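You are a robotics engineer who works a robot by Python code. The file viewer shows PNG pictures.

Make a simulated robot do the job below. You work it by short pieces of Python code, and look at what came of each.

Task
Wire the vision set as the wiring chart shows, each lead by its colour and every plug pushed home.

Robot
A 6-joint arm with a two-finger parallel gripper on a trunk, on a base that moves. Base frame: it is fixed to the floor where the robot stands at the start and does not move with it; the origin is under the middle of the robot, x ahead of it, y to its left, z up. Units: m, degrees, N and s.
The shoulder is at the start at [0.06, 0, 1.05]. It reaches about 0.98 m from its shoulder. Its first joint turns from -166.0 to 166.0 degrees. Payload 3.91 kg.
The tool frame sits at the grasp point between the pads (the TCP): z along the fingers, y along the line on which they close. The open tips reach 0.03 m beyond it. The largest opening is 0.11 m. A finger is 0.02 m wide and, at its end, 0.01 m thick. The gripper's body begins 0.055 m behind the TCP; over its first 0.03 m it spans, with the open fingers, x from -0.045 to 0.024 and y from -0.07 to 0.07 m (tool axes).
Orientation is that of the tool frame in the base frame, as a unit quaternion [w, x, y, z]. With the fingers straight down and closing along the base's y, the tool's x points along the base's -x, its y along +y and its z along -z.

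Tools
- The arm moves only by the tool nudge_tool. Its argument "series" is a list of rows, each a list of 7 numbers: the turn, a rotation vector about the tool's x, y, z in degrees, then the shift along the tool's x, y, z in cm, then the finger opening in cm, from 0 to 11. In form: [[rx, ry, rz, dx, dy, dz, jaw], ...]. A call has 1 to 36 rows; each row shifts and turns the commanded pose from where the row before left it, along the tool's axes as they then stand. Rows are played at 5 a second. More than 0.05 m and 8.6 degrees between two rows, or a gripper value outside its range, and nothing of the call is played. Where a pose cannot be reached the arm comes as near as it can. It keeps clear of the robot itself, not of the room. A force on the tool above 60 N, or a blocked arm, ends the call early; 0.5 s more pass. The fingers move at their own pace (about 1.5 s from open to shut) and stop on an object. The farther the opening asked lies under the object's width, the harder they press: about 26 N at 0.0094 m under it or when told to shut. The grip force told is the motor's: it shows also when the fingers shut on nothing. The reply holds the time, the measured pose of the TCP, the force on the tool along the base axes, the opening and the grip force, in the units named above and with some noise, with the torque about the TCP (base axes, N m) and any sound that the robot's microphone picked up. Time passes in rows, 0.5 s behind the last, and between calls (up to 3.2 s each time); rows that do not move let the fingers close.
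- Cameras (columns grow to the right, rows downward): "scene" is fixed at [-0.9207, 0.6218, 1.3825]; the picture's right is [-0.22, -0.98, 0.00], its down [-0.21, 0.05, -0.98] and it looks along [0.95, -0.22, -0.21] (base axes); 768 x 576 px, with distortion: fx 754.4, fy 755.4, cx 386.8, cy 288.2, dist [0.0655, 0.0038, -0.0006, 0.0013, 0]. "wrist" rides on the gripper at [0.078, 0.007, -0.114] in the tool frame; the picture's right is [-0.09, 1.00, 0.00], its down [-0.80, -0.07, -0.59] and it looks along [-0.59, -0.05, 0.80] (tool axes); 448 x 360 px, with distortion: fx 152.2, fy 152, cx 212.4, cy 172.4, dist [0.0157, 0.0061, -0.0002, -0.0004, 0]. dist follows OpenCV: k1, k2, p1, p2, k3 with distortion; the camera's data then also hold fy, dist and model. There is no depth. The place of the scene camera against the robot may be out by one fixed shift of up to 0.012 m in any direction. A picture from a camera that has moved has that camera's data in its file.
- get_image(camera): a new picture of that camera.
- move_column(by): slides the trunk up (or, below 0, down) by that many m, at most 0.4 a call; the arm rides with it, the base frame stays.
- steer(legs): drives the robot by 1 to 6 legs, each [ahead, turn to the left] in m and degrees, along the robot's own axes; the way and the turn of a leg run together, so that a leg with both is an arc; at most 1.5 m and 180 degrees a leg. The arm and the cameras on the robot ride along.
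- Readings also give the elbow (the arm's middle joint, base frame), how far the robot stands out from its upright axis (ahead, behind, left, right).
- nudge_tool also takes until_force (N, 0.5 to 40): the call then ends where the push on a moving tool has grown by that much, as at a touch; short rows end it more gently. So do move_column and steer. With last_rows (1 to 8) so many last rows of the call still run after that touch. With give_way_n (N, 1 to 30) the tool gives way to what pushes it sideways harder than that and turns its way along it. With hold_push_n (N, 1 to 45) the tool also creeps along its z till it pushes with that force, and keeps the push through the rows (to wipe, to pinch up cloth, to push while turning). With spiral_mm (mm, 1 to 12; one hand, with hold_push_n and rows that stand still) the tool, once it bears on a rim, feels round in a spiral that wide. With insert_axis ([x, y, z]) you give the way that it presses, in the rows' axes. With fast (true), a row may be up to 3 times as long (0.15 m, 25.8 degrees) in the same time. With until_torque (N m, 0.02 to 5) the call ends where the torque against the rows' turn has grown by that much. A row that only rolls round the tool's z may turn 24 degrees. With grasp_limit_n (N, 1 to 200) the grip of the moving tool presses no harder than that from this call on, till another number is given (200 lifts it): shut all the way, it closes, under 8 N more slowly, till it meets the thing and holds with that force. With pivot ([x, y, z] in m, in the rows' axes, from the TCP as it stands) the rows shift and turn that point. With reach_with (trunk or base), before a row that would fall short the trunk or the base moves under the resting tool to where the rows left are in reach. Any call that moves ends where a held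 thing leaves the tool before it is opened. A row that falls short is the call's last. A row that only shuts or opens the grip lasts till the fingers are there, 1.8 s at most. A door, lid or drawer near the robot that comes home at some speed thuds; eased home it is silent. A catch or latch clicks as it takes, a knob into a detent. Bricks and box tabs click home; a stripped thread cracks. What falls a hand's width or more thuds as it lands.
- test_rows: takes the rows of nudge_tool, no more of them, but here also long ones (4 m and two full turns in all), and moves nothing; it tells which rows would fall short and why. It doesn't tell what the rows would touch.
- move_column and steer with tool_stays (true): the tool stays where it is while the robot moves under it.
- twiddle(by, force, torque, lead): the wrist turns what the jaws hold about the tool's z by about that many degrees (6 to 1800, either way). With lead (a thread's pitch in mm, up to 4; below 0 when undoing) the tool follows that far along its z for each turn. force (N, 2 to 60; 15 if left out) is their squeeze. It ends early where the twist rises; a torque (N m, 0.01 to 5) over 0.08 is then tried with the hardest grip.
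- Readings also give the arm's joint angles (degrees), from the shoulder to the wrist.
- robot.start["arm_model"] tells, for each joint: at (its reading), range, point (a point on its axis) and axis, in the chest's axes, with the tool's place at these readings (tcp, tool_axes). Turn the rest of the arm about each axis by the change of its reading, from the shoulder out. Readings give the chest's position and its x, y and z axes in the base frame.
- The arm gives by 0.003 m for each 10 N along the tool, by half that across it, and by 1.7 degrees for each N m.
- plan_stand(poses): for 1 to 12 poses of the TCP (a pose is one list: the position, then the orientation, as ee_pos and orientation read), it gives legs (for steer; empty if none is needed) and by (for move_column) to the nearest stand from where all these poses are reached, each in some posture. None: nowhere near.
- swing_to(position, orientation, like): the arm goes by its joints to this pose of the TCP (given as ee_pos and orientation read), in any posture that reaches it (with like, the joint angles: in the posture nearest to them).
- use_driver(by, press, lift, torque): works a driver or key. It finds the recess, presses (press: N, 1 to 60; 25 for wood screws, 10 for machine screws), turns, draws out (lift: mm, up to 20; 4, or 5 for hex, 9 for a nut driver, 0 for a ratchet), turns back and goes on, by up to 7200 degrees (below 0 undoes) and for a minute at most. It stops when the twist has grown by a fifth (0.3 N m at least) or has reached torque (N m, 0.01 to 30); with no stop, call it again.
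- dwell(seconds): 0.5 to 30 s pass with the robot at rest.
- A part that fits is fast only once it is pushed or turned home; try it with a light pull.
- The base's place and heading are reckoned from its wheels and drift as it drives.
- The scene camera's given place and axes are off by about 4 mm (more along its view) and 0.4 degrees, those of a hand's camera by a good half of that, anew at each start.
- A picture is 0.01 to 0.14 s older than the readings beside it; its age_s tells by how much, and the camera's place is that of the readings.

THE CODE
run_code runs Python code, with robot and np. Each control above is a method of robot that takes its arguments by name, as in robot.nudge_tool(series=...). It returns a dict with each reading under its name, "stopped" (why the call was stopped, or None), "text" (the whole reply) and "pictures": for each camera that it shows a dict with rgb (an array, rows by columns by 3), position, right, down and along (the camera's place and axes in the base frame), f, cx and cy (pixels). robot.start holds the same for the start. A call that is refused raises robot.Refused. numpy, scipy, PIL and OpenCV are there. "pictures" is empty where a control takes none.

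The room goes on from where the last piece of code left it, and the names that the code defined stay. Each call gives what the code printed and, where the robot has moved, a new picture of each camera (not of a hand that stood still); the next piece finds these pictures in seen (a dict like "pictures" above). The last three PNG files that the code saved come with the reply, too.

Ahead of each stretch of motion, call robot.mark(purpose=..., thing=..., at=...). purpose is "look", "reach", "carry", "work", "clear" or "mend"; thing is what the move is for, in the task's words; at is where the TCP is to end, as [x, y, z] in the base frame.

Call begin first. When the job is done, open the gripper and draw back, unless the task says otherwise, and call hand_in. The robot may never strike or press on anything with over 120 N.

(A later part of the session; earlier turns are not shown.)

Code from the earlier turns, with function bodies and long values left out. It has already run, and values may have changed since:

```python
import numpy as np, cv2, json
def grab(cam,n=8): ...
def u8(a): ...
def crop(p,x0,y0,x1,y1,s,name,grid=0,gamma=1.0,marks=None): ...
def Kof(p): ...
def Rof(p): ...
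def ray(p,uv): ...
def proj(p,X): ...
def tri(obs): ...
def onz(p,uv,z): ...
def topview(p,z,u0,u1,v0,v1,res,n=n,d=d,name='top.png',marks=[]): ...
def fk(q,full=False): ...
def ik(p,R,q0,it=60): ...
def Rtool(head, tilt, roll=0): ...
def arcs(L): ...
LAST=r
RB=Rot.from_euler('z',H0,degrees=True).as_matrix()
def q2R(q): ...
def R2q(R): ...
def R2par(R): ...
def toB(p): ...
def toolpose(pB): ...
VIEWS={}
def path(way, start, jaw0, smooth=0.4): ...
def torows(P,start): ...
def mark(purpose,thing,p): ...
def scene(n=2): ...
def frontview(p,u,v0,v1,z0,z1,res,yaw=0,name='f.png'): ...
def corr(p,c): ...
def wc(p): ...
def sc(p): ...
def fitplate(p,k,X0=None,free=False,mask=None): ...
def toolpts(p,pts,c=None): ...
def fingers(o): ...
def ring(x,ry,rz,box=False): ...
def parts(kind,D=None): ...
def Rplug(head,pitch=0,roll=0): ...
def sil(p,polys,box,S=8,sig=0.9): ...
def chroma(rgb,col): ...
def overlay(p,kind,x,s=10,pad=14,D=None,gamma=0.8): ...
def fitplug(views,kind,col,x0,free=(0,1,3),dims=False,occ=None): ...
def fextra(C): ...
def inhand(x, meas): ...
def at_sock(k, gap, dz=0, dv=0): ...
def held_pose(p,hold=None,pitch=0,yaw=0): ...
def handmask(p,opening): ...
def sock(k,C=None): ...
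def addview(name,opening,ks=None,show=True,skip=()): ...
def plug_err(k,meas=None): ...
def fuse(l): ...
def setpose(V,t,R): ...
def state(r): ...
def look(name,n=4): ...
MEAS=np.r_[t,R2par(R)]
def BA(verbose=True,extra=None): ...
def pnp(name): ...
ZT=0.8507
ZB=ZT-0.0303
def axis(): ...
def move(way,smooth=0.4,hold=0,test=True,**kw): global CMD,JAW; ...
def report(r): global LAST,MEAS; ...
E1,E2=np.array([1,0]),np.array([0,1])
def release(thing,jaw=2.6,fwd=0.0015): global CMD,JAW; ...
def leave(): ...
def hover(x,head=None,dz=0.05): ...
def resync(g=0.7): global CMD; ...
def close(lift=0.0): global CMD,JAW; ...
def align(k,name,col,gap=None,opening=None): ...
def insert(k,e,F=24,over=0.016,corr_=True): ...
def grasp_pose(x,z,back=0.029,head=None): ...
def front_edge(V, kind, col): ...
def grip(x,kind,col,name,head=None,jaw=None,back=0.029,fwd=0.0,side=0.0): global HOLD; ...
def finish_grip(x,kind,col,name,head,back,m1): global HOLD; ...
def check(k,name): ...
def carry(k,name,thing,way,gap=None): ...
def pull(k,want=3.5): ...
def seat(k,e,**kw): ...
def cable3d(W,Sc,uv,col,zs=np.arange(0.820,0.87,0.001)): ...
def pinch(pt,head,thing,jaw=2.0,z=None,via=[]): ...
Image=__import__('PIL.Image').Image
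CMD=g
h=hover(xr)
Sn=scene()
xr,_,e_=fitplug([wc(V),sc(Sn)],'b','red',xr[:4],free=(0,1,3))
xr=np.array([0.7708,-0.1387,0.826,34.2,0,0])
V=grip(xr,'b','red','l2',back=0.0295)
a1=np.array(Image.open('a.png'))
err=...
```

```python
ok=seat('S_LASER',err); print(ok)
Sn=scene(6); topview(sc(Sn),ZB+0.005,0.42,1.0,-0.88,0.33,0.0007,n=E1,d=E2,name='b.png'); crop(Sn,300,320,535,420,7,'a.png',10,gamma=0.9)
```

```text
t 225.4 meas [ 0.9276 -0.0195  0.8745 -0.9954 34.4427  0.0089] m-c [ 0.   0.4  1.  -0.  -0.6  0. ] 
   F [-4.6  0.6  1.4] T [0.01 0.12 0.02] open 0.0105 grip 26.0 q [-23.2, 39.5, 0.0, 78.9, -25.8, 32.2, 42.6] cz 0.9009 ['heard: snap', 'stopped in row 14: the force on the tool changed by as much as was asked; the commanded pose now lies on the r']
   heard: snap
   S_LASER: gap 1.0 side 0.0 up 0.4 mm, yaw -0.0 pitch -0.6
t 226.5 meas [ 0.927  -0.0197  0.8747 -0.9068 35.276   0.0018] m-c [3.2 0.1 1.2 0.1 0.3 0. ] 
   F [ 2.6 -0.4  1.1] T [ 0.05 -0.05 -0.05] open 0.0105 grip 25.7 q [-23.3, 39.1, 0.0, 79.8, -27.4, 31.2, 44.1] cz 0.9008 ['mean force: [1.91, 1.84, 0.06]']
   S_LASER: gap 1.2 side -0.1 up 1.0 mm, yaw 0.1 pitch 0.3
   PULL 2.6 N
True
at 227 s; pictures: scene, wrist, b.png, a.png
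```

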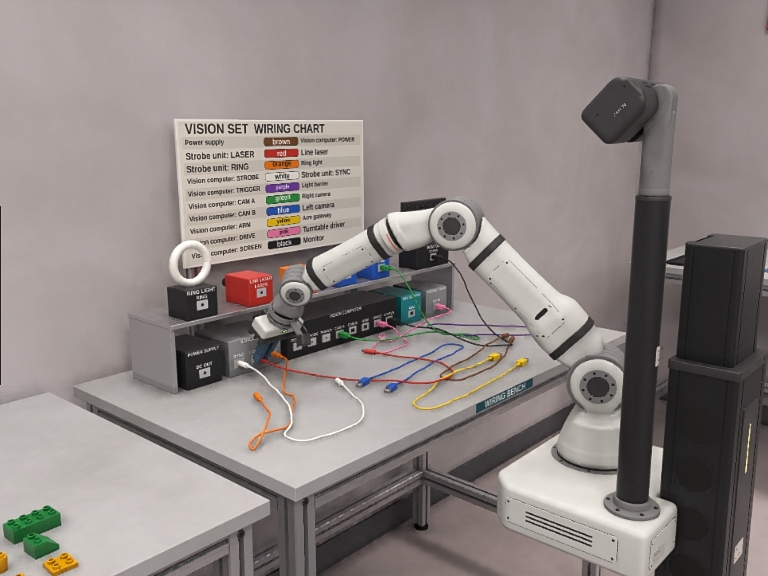

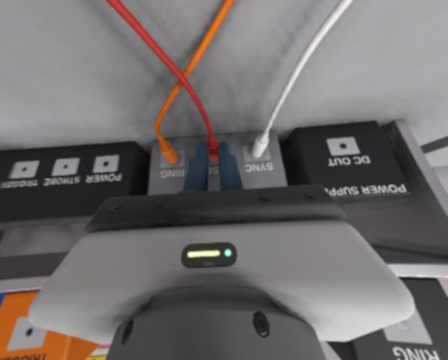

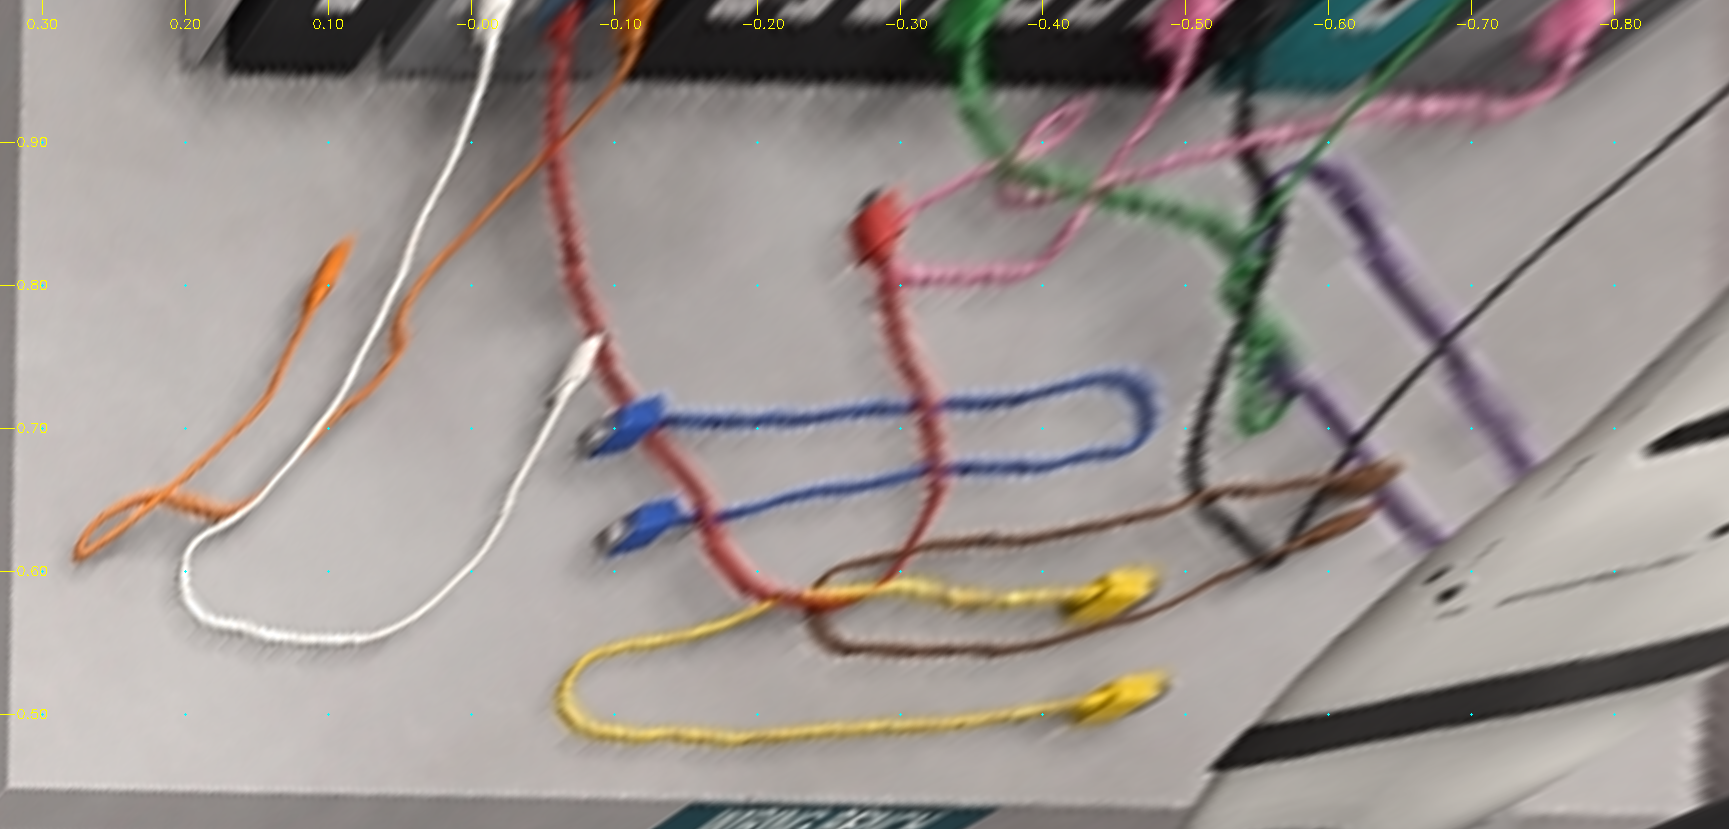

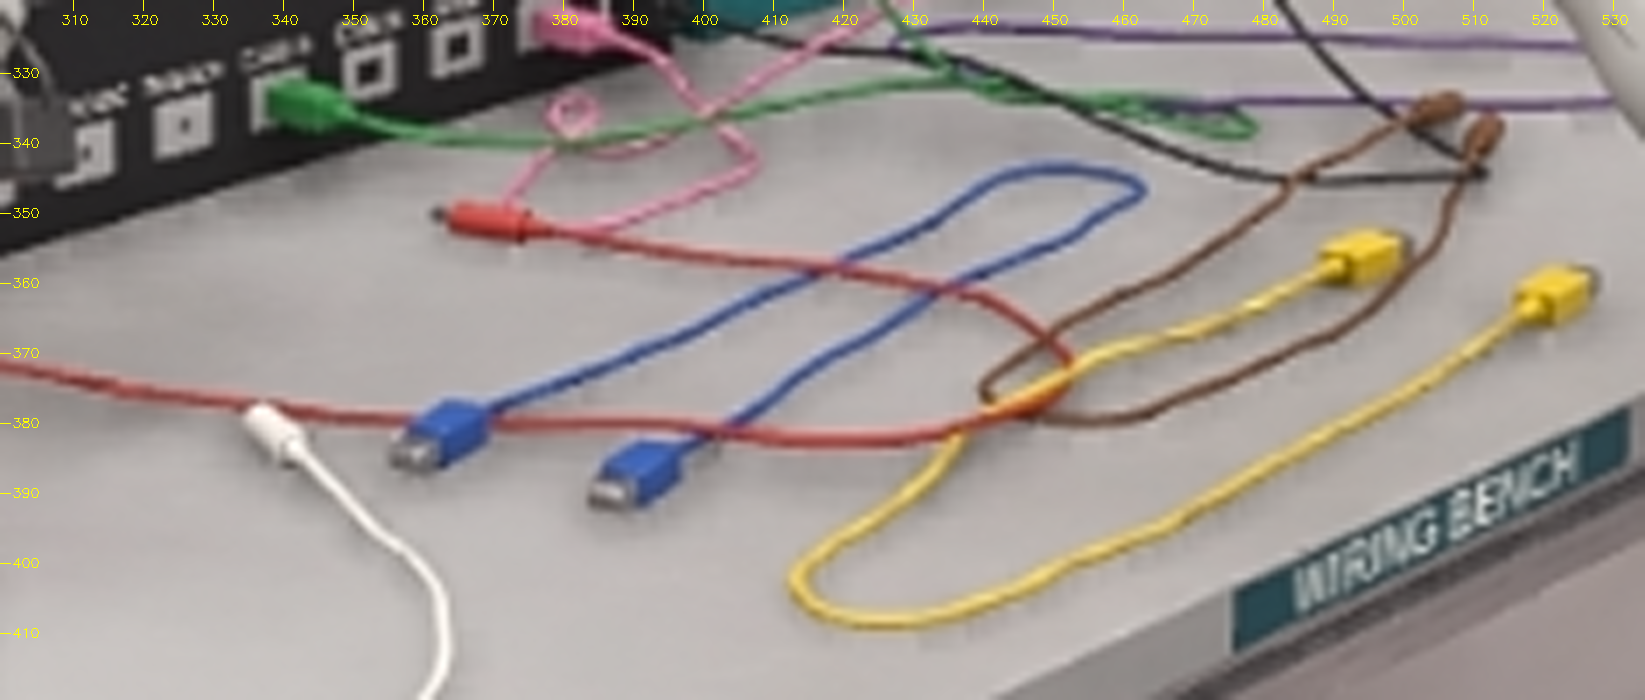

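```python
xw,_,e_=fitplug([wc(VIEWS['l1']),wc(VIEWS['k6']),sc(Sn)],'j','white',[0.745,-0.075,ZB+0.0055,-15],free=(0,1,3)); print(xw,e_)
Image.fromarray(np.hstack([overlay(wc(VIEWS['l1']),'j',xw),overlay(wc(VIEWS['k6']),'j',xw),overlay(sc(Sn),'j',xw)])).save('b.png')
assert abs(xw[3]+15)<25 and abs(xw[0]-0.745)<0.015
release('red plug',jaw=2.4,fwd=0.002); resync(0.6)
h=hover(xw); mark('reach','white plug',h)
r=move([leave(),(h+[0.05,0.005,0.03,4,0,0],2.6,0.12),(h,2.6,0.08)])
V=look('m1'); Sn=scene()
xw,_,e_=fitplug([wc(V),sc(Sn)],'j','white',xw[:4],free=(0,1,3)); print(xw,e_)
Image.fromarray(np.hstack([overlay(wc(V),'j',xw),overlay(sc(Sn),'j',xw),crop(V,152,60,272,180,4.67,None,gamma=0.7)[:560]])).save('a.png')
topview(wc(V),ZB+0.004,0.62,0.86,-0.22,0.05,0.00025,n=E1,d=E2,name='c.png')
```

```text
[  0.7576  -0.0685   0.8259 -12.3198   0.       0.    ] 0.27199481348593646
t 227.3 meas [ 0.9272 -0.0212  0.8738 -0.8963 35.2762  0.0238] m-c [ 1.4 -1.3  0.3  0.1  0.3  0. ] 
   F [-0.4 -0.2 -0.6] T [-0.01  0.01 -0.04] open 0.0244 grip 0.1 q [-23.2, 39.2, 0.0, 79.8, -27.3, 31.0, 44.0] cz 0.9008 []
t 230.6 meas [  0.7295  -0.0626   0.901  -12.1443  35.0543   0.0322] m-c [ 0.2 -0.3 -0.4  0.2  0.1  0. ] 
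   F [0.2 0.7 0.7] T [0.01 0.02 0.01] open 0.0256 grip 0.0 q [-31.0, 14.3, 0.0, 116.0, -48.1, 31.9, 81.0] cz 0.9008 []
[  0.7575  -0.0784   0.8259 -22.6838   0.       0.    ] 0.2898967255853904
at 231 s; pictures: scene, wrist, b.png, a.png, c.png
```

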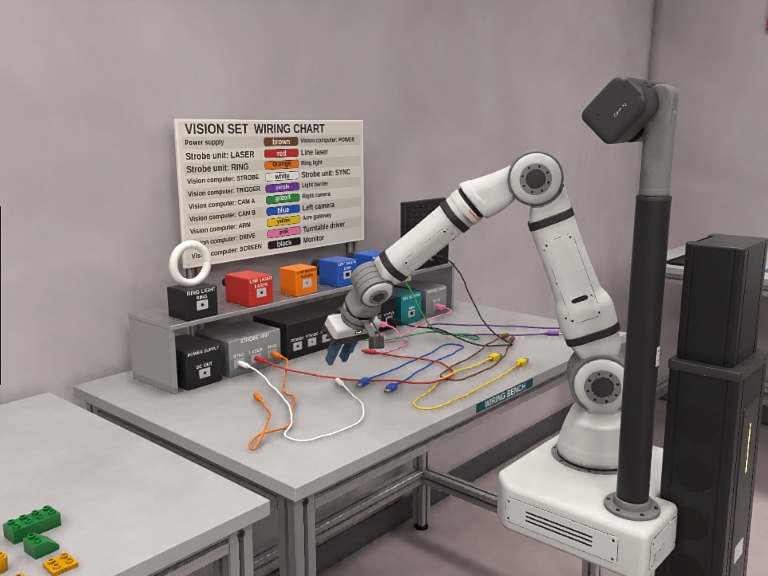

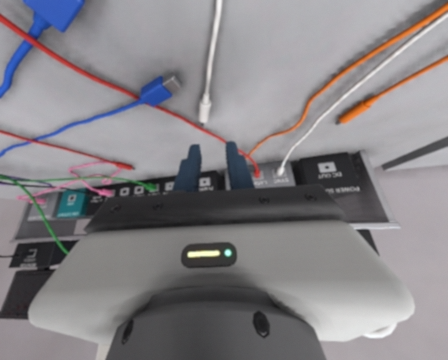

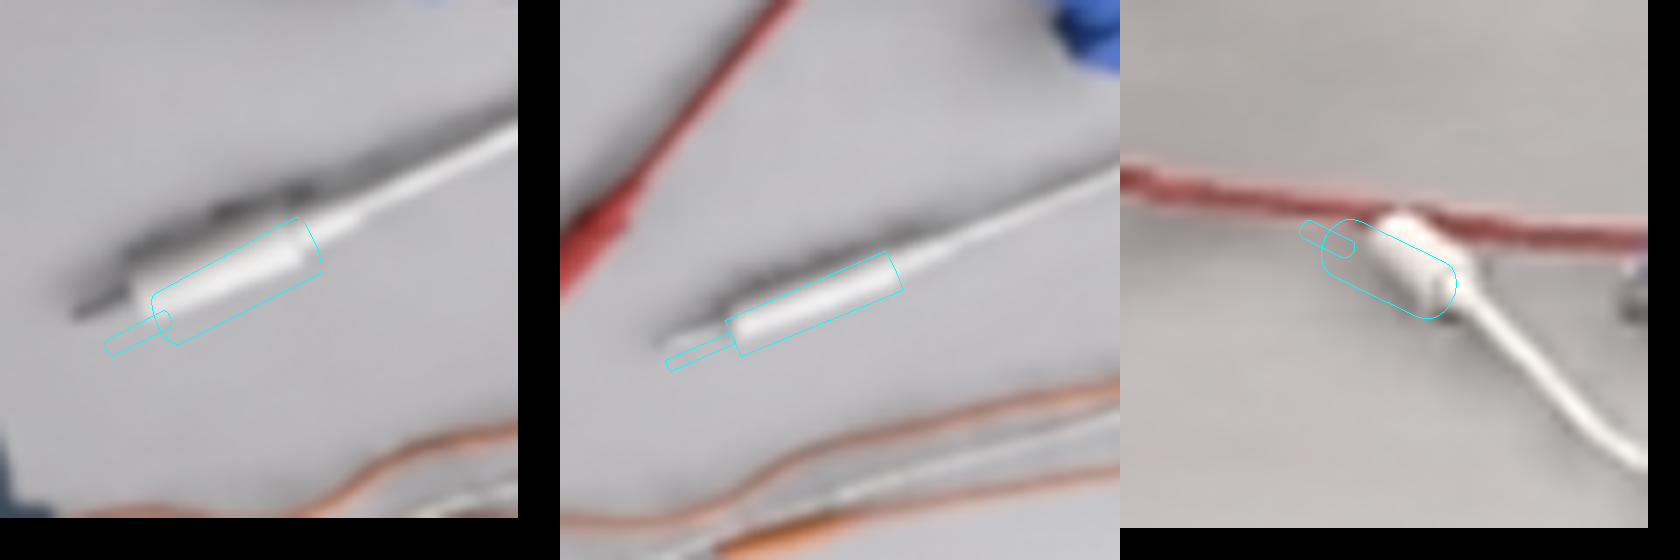

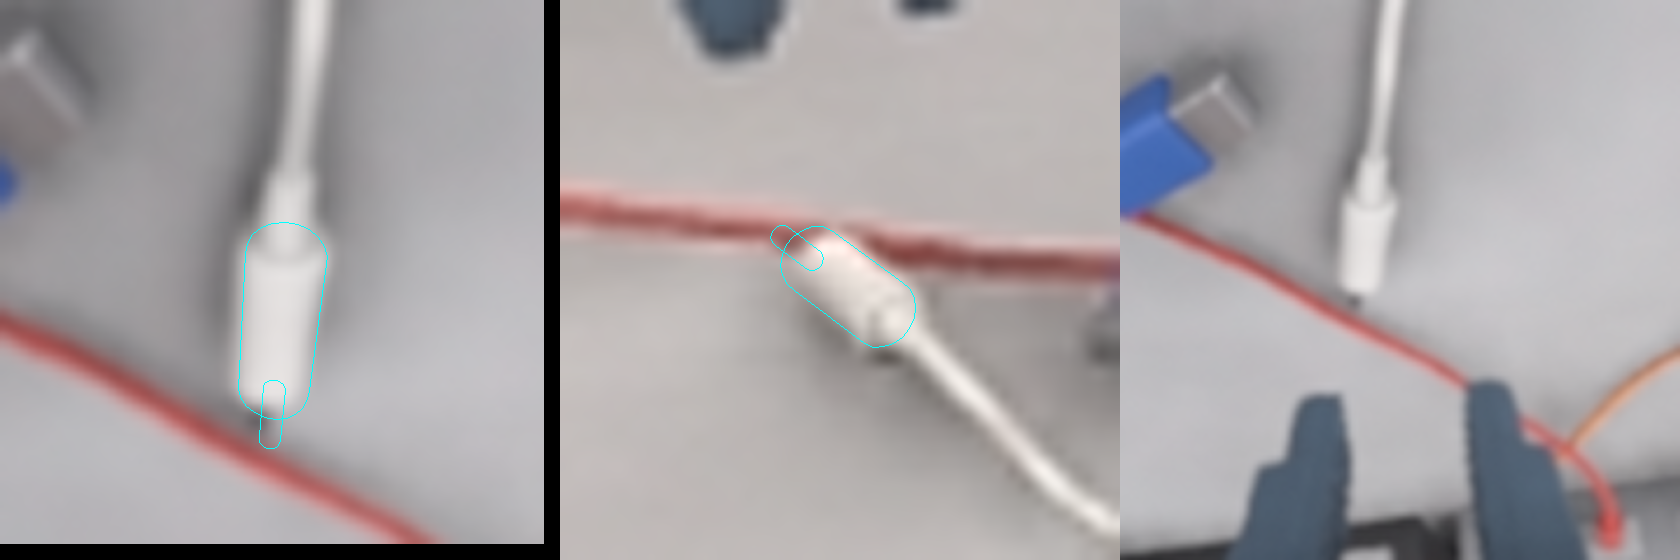

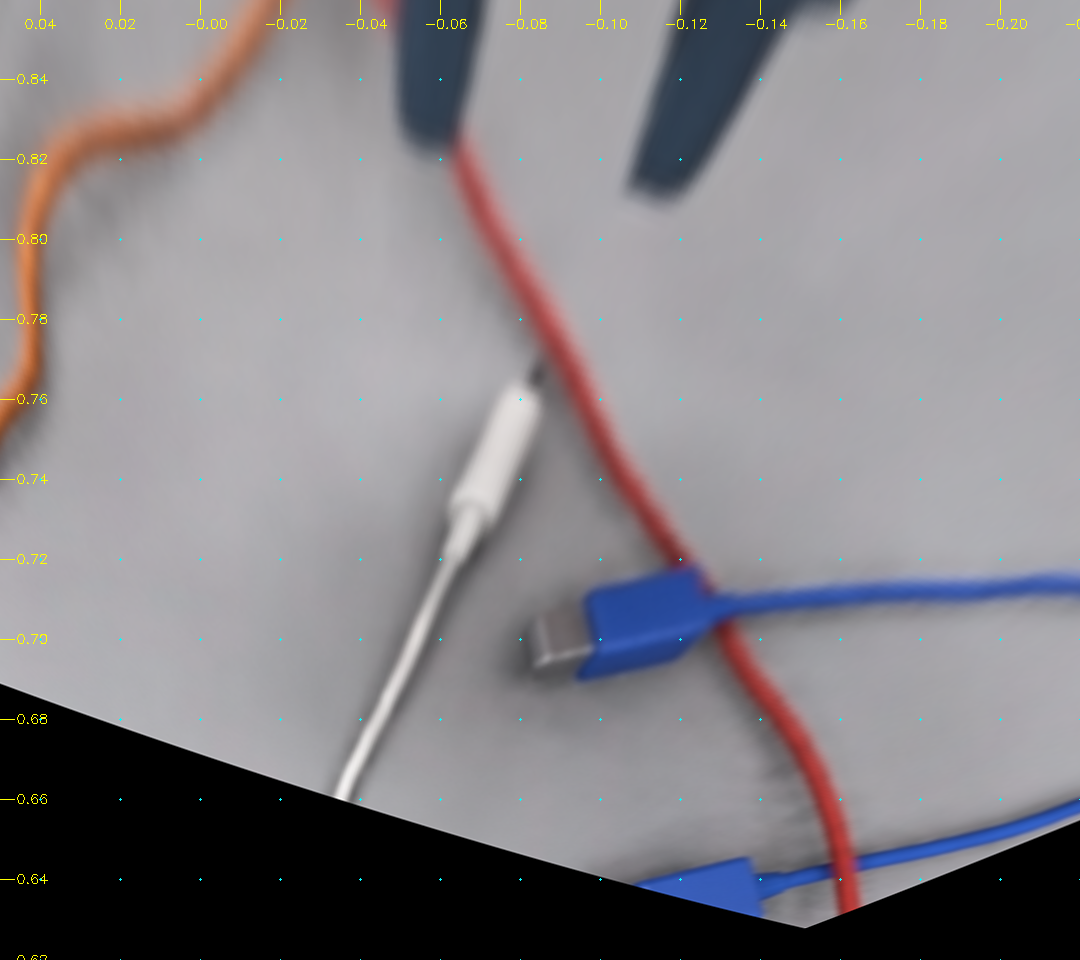

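```python
xw=np.array([0.7573,-0.0790,ZB+0.0055,-24,0,0])
resync(0.85); V=grip(xw,'j','white','m2',back=0.0295,jaw=2.4)
Image.open('a.png').save('b.png')
assert 0.008<LAST['opening']<0.0125
err=carry('STROBE','m3','white plug',[(CMD+[-0.005,0.003,0.012,0,0,0],0,0.04),(CMD+[0.005,-0.005,0.045,0,0,0],0,0.07),(np.array([0.83,-0.165,0.90,-14,35,0]),0,0.1)])
```

```text
t 232.7 meas [  0.7306  -0.0654   0.8505 -23.8639  35.0092  -0.0278] m-c [ 0.2  1.6 -1.2  0.1  0.  -0. ] 
   F [0.2 0.4 0. ] T [0.02 0.02 0.02] open 0.0244 grip 0.1 q [-32.6, 20.8, 0.0, 115.8, -55.3, 35.7, 100.6] cz 0.9008 []
t 233.4 meas [  0.7295  -0.0661   0.8519 -23.8832  35.0292  -0.0006] m-c [-0.8  0.9  0.2  0.1  0.  -0. ] 
   F [-0.6  0.7  1.5] T [ 0.01 -0.03  0.01] open 0.0103 grip 25.2 q [-32.6, 20.7, 0.0, 115.9, -55.2, 35.7, 100.6] cz 0.9009 ['mean force: [-0.23, -0.19, 0.42]']
HOLD [0.03   0.0255]
t 237.8 meas [ 0.9071 -0.1945  0.874  -1.0928 34.8666 -0.0452] m-c [ 0.9 -0.  -0.5 -0.1 -0.1 -0. ] 
   F [-0.6  0.5  0.5] T [ 0.02 -0.    0.  ] open 0.0108 grip 25.6 q [-7.5, 30.5, 0.0, 95.0, -14.4, 20.5, 20.6] cz 0.9008 []
CAMB(0.5,0.0|4) ARM(0.7,-0.1|5)
   STROBE: gap 17.1 side -0.1 up -0.5 mm, yaw -0.1 pitch -0.1
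   pnp 2 [-0.25 -0.19  0.11 -0.02  0.   -0.03]
   STROBE: gap 17.4 side -0.3 up -0.4 mm, yaw -0.1 pitch -0.1
at 238 s; pictures: scene, wrist, b.png, a.png
```

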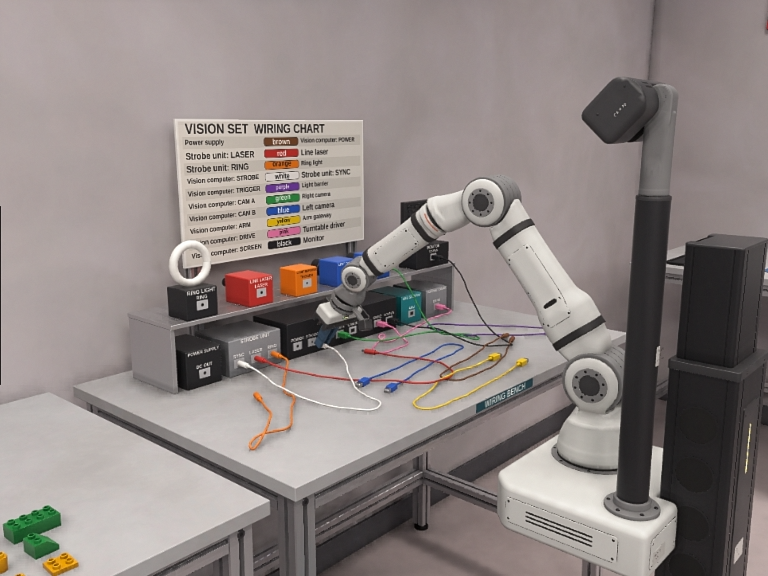

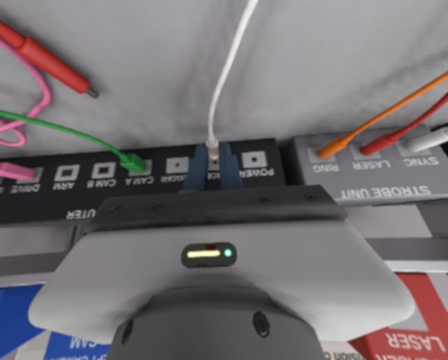

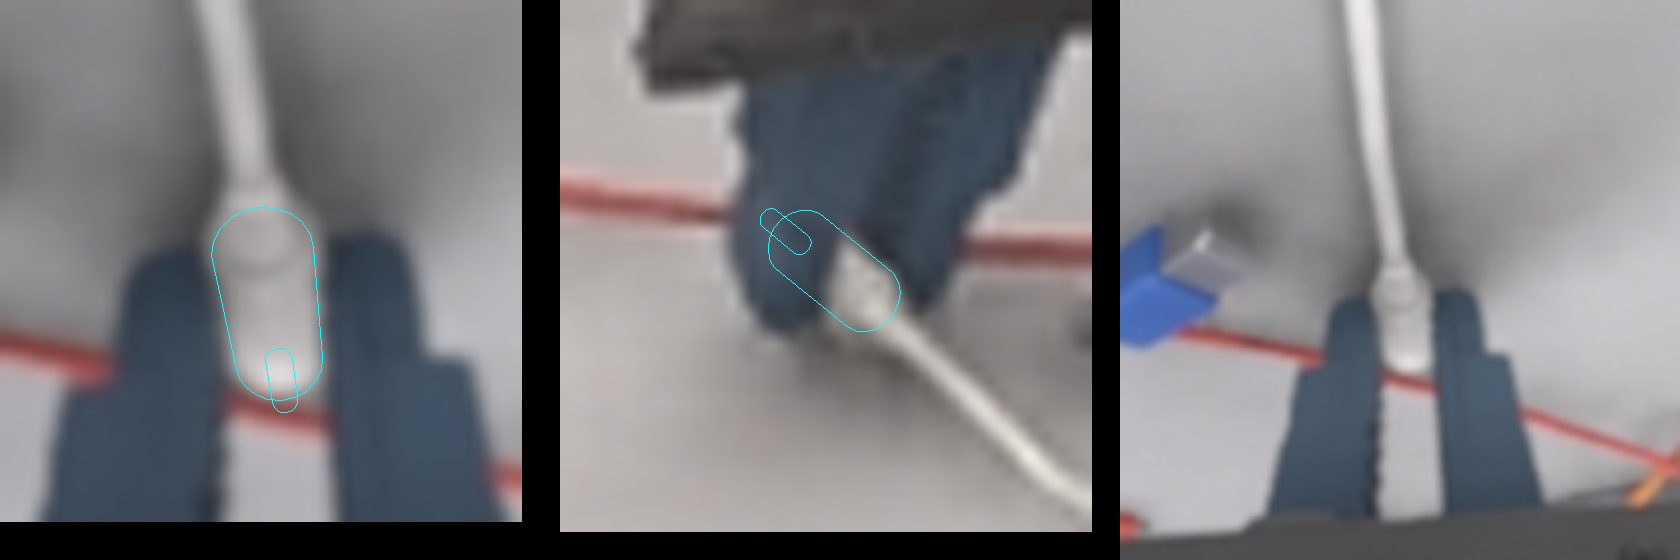

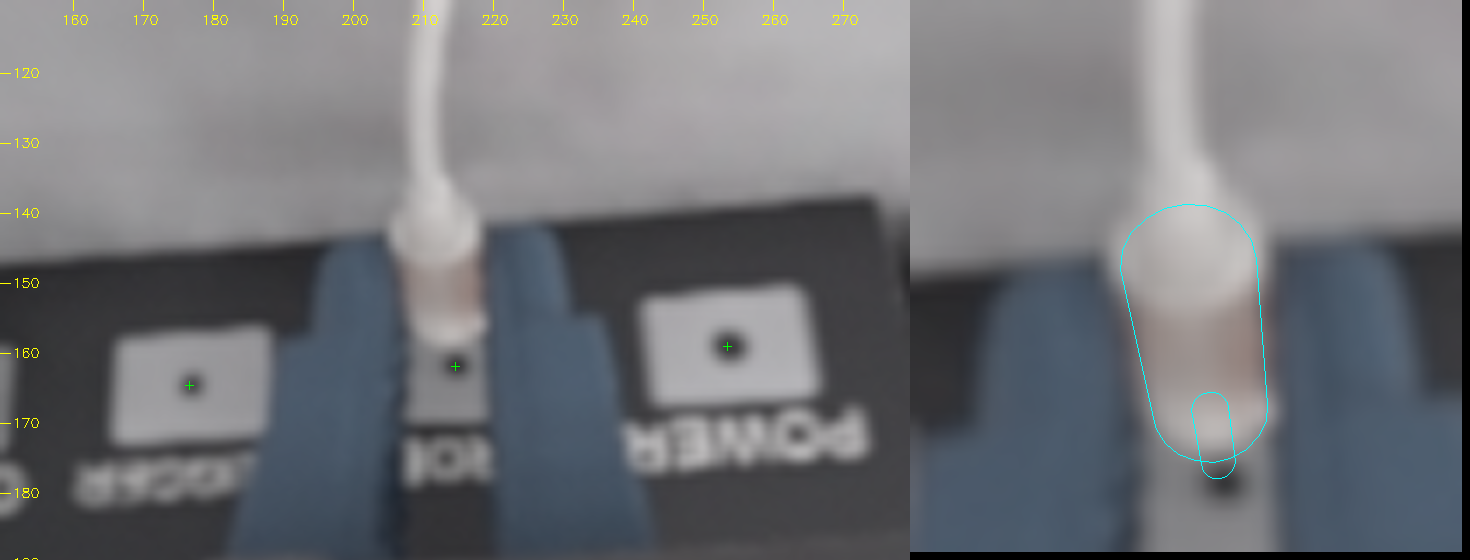

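```python
HOLD=np.array([0.0282,0.0256]); err=err+[-1.8,0,-0.1]
ok=seat('STROBE',err); print(ok)
Sn=scene(6); topview(sc(Sn),ZB+0.005,0.42,1.0,-0.88,0.33,0.0007,n=E1,d=E2,name='b.png'); crop(Sn,300,320,535,420,7,'a.png',10,gamma=0.9)
```

```text
t 241.9 meas [ 0.9298 -0.1946  0.8756 -1.0658 33.222  -0.1957] m-c [ 0.  -0.   0.6 -0.1 -1.8 -0.2] 
   F [-4.6  0.4  0.7] T [0.03 0.08 0.05] open 0.0107 grip 25.8 q [-7.2, 33.7, 0.0, 88.6, -11.2, 25.2, 17.1] cz 0.9009 ['heard: snap', 'stopped in row 18: the force on the tool changed by as much as was asked; the commanded pose now lies on the r']
   heard: snap
   STROBE: gap -3.0 side 0.1 up 0.1 mm, yaw -0.1 pitch -1.8
t 242.9 meas [ 0.9291 -0.1949  0.8751 -1.2062 33.8989 -0.1498] m-c [ 3.2 -0.4  0.1 -0.2 -1.1 -0.1] 
   F [ 7.3 -1.   2. ] T [-0.01 -0.23  0.04] open 0.0107 grip 25.5 q [-7.2, 33.4, 0.0, 89.4, -12.0, 24.1, 18.0] cz 0.9006 ['mean force: [5.44, 3.2, 1.94]']
   STROBE: gap -2.7 side -0.2 up -0.1 mm, yaw -0.2 pitch -1.1
   PULL 6.3 N
True
at 243 s; pictures: scene, wrist, b.png, a.png
```

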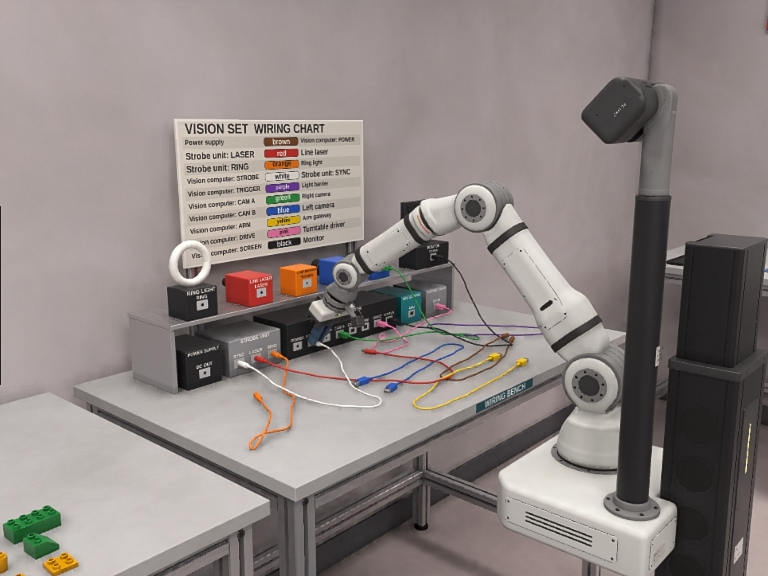

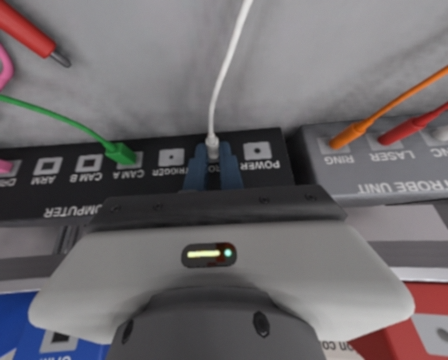

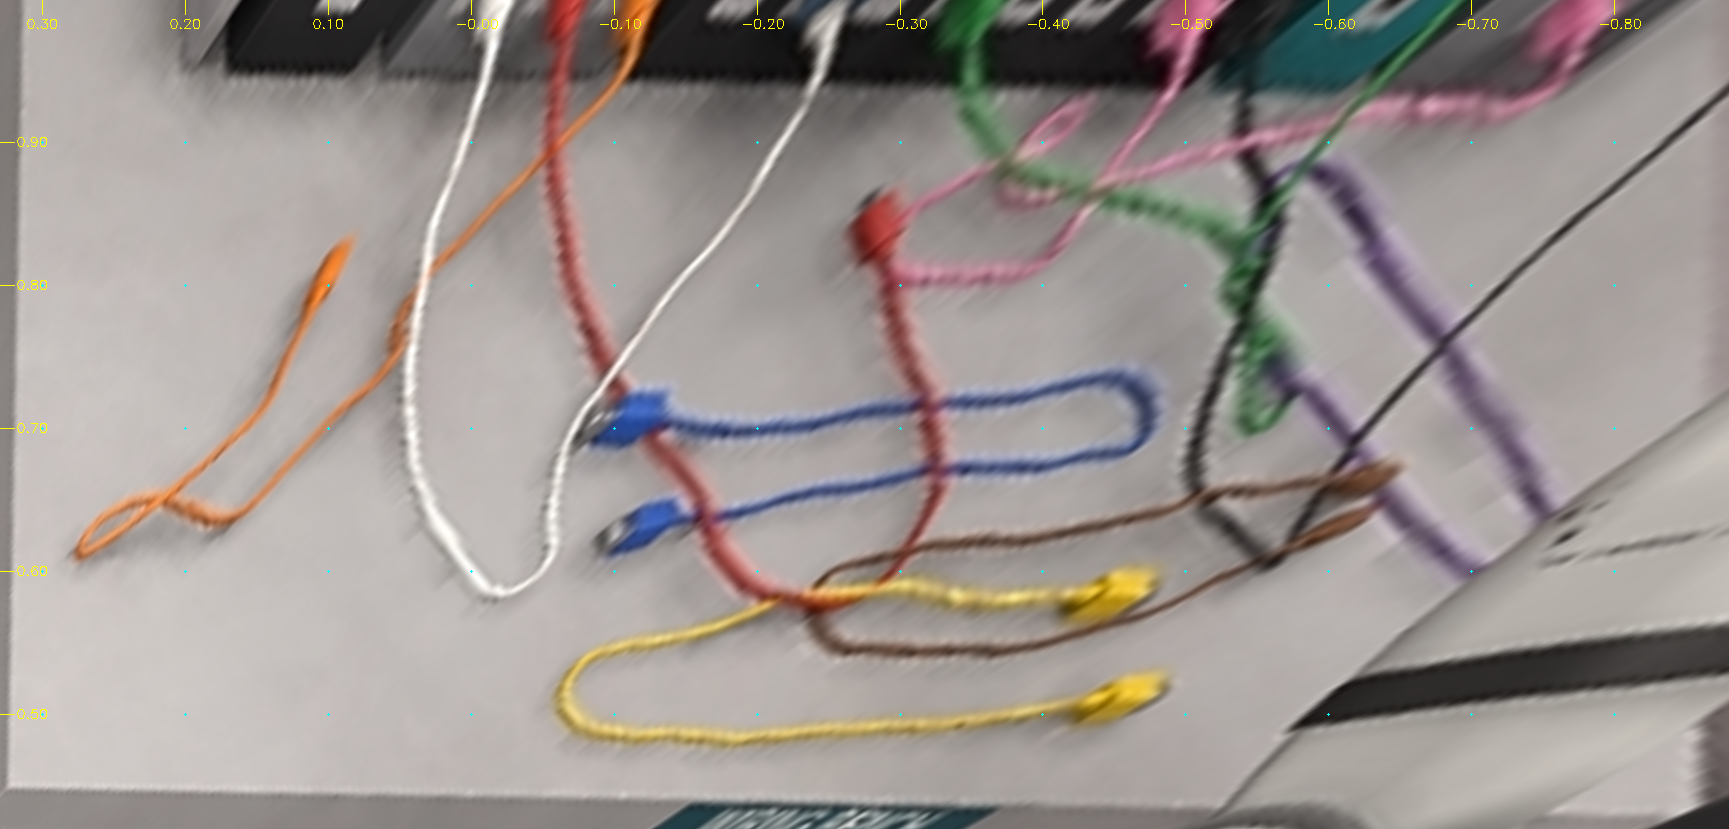

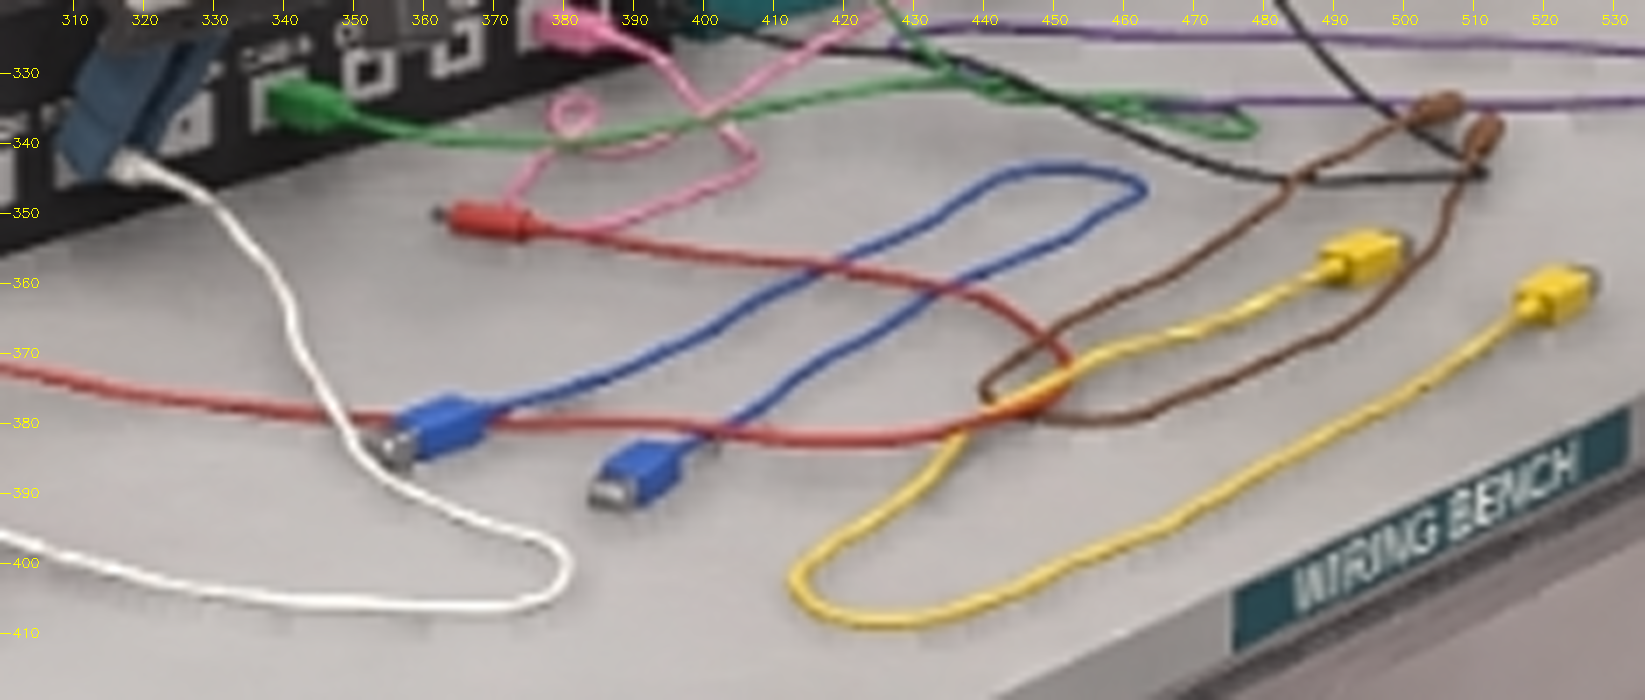

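```python
xb,_,e_=fitplug([sc(Sn)],'r','blue',[0.703,-0.097,ZB+0.0056,100],free=(0,1,3)); print(xb,e_)
release('white plug',jaw=2.4,fwd=0.003); resync(0.6)
xb=np.array([0.705,-0.095,0.826,95,0,0]) if abs(xb[3]-95)>20 else xb
h=hover(xb); mark('reach','blue plug',h)
r=move([leave(),(np.array([0.80,-0.17,0.95,45,35,0]),2.8,0.12),(h+[0.01,-0.005,0.015,-5,0,0],2.8,0.12),(h,2.8,0.06)])
V=look('n1'); Sn=scene(4)
xb,_,e_=fitplug([wc(V),sc(Sn)],'r','blue',xb[:4],free=(0,1,2,3)); print(xb,e_)
Image.fromarray(np.hstack([overlay(wc(V),'r',xb),overlay(sc(Sn),'r',xb),crop(V,152,60,272,180,4.67,None,gamma=0.7)[:560]])).save('a.png')
topview(wc(V),ZB+0.003,0.60,0.82,-0.24,0.0,0.0002,n=E1,d=E2,name='c.png')
```

```text
[ 0.7043 -0.0991  0.826  94.5001  0.      0.    ] 0.0844239232568536
t 243.6 meas [ 0.9295 -0.1941  0.8749 -1.2385 33.1025 -0.1921] m-c [ 0.5  0.5 -0.1 -0.3 -1.9 -0.2] 
   F [-3.4 -1.8  3. ] T [ 0.01 -0.01 -0.02] open 0.0233 grip 0.0 q [-7.2, 33.8, 0.0, 88.5, -11.4, 25.3, 17.4] cz 0.9006 []
t 247.9 meas [ 0.7089 -0.1291  0.9049 94.3945 34.9605  0.9977] m-c [ 2.3 -1.   3.5 -0.1 -0.   1. ] 
   F [0.5 0.2 0.1] T [-0.04  0.   -0.02] open 0.0279 grip 0.0 q [-2.3, 19.2, 0.0, 108.0, 40.4, 62.1, -114.1] cz 0.9006 []
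[ 0.7085 -0.0986  0.8261 87.0394  0.      0.    ] 0.11875243523560408
at 248 s; pictures: scene, wrist, a.png, c.png
```

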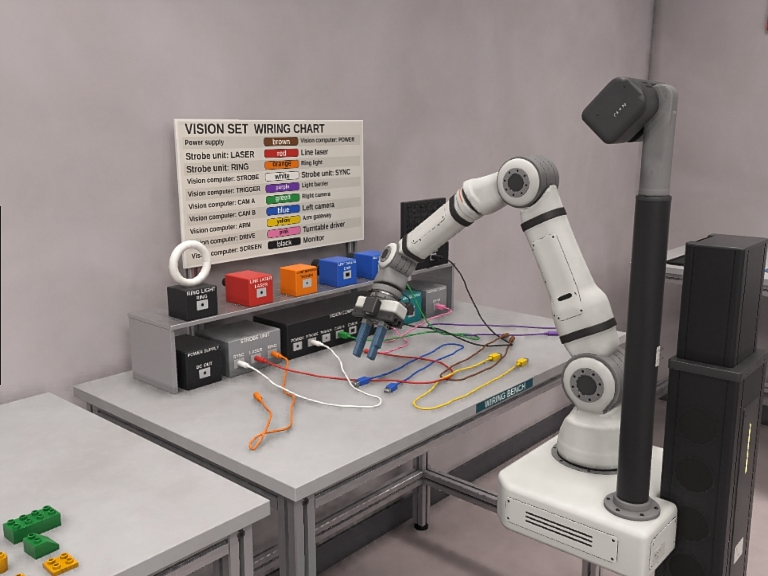

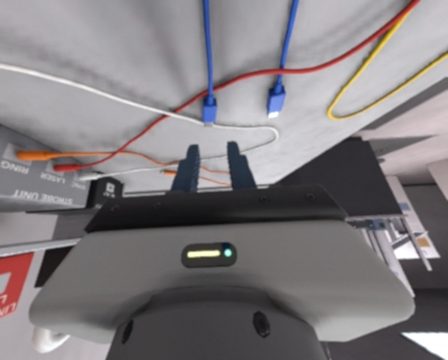

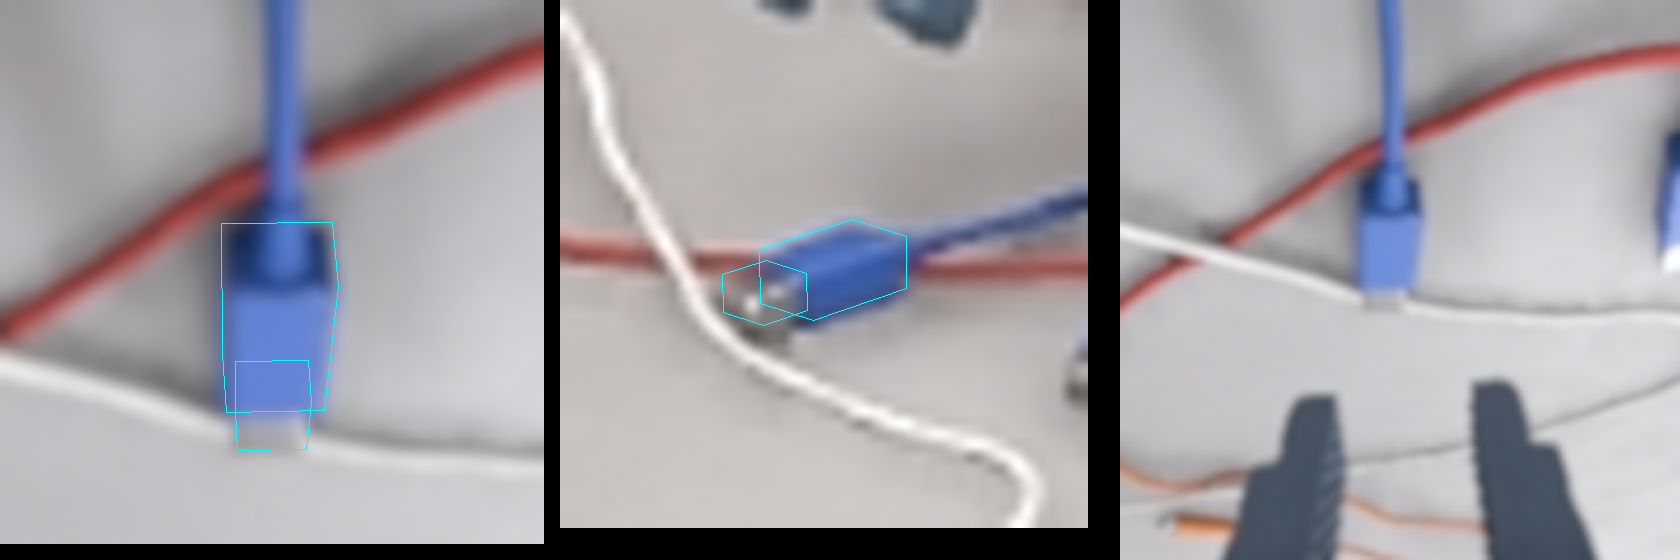

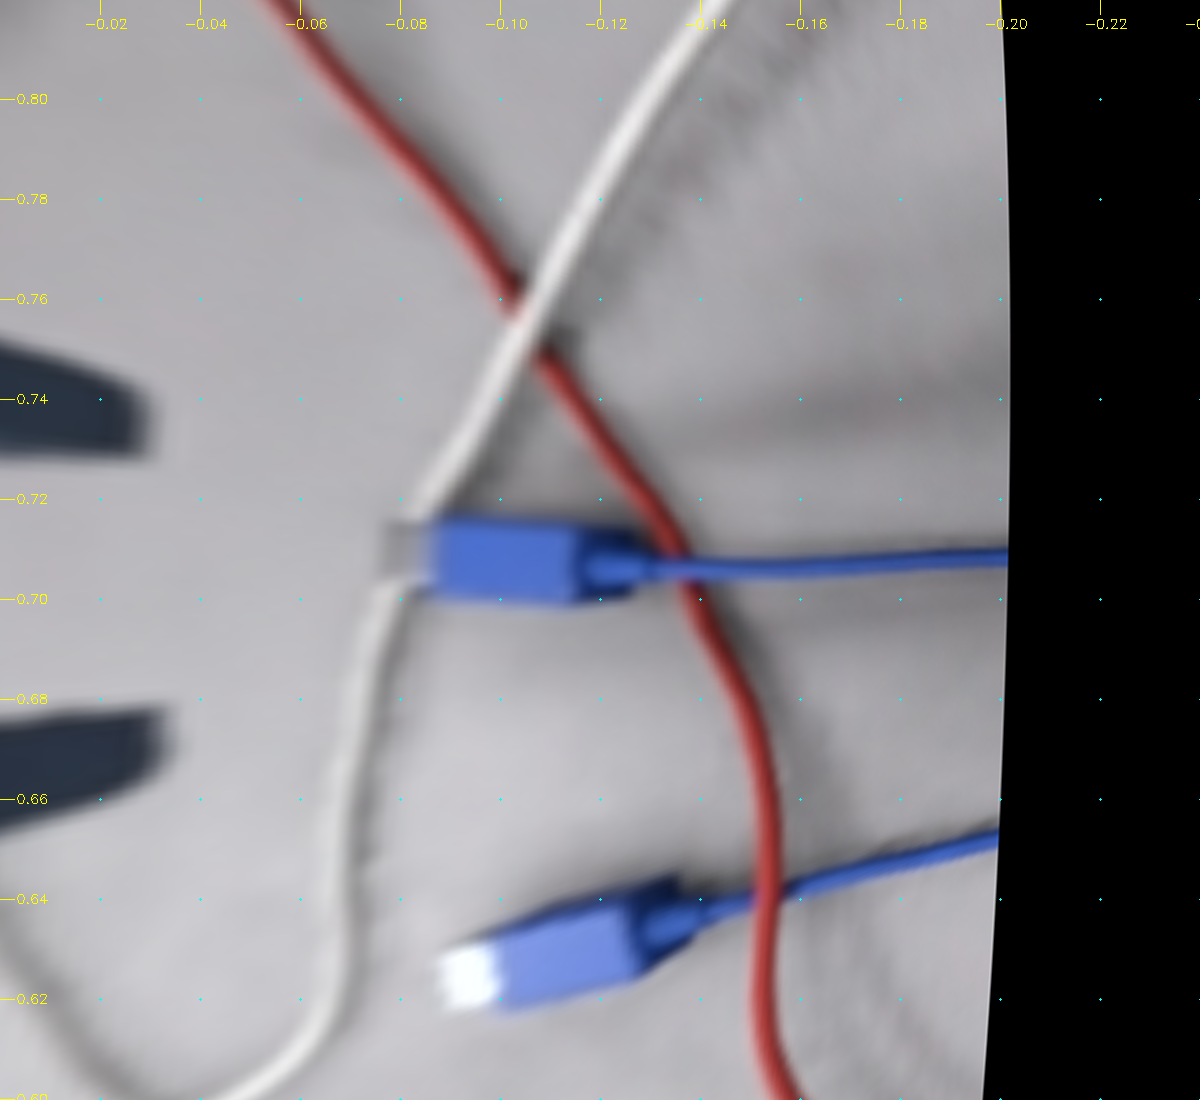

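```python
def resync2(g=0.85,ga=0.85):
    global CMD
    CMD=CMD+(MEAS-CMD)*np.array([g,g,g,ga,ga,ga])
def grip2(x,kind,col,name,jaw,fwd=0.0,side=0.0,back=0.0295,head=None):
    g=grasp_pose(x,ZT+0.0012,back,head); mark('reach',col+' plug',g); a=np.radians(g[3]); ef=np.array([np.cos(a),np.sin(a),0,0,0,0]); es=np.array([-np.sin(a),np.cos(a),0,0,0,0])
    p1=g+ef*fwd+es*side
    r=move([(p1+[0,0,0.016,0,0,0],jaw,0.07),(p1,jaw,0.025),(g,jaw,0.02)],smooth=0.2); m1=MEAS.copy()
    F=RB.T@np.array(r['wrist_force'])
    if F[2]>5: print('PRESSING',F); return None
    return finish_grip(x,kind,col,name,head,back,m1)
xb=np.array([0.7080,-0.0980,0.8260,88,0,0])
resync2(0.9,0.9); V=grip2(xb,'r','blue','n2',2.3,fwd=0.006,back=0.0295)
W=wc(V); x0=held_pose(V); x2,_,e_=fitplug([W],'r','blue',x0,free=(0,1)); print(inhand(x2,MEAS),e_)
```

```text
t 250.0 meas [ 0.7065 -0.1266  0.8514 88.001  34.9137  0.3932] m-c [-0.5  0.9 -0.5  0.  -0.1  0.4] 
   F [-0.4  0.1 -1.2] T [-0.04 -0.04  0.  ] open 0.0229 grip 0.1 q [-2.6, 21.7, 0.0, 114.1, 46.6, 51.9, -117.3] cz 0.9006 []
t 250.8 meas [ 0.7065 -0.1266  0.8513 88.0036 34.9157  0.3971] m-c [-0.4  0.9 -0.6  0.  -0.1  0.4] 
   F [ 0.2  0.3 -0.2] T [-0.02  0.03  0.02] open 0.0151 grip 26.3 q [-2.6, 21.7, 0.0, 114.1, 46.6, 51.9, -117.3] cz 0.9006 ['mean force: [-0.19, 0.1, -0.35]']
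HOLD [0.0289 0.0255]
[0.0294 0.0255] 0.17171690244485338
at 251 s; pictures: scene, wrist, a.png
```

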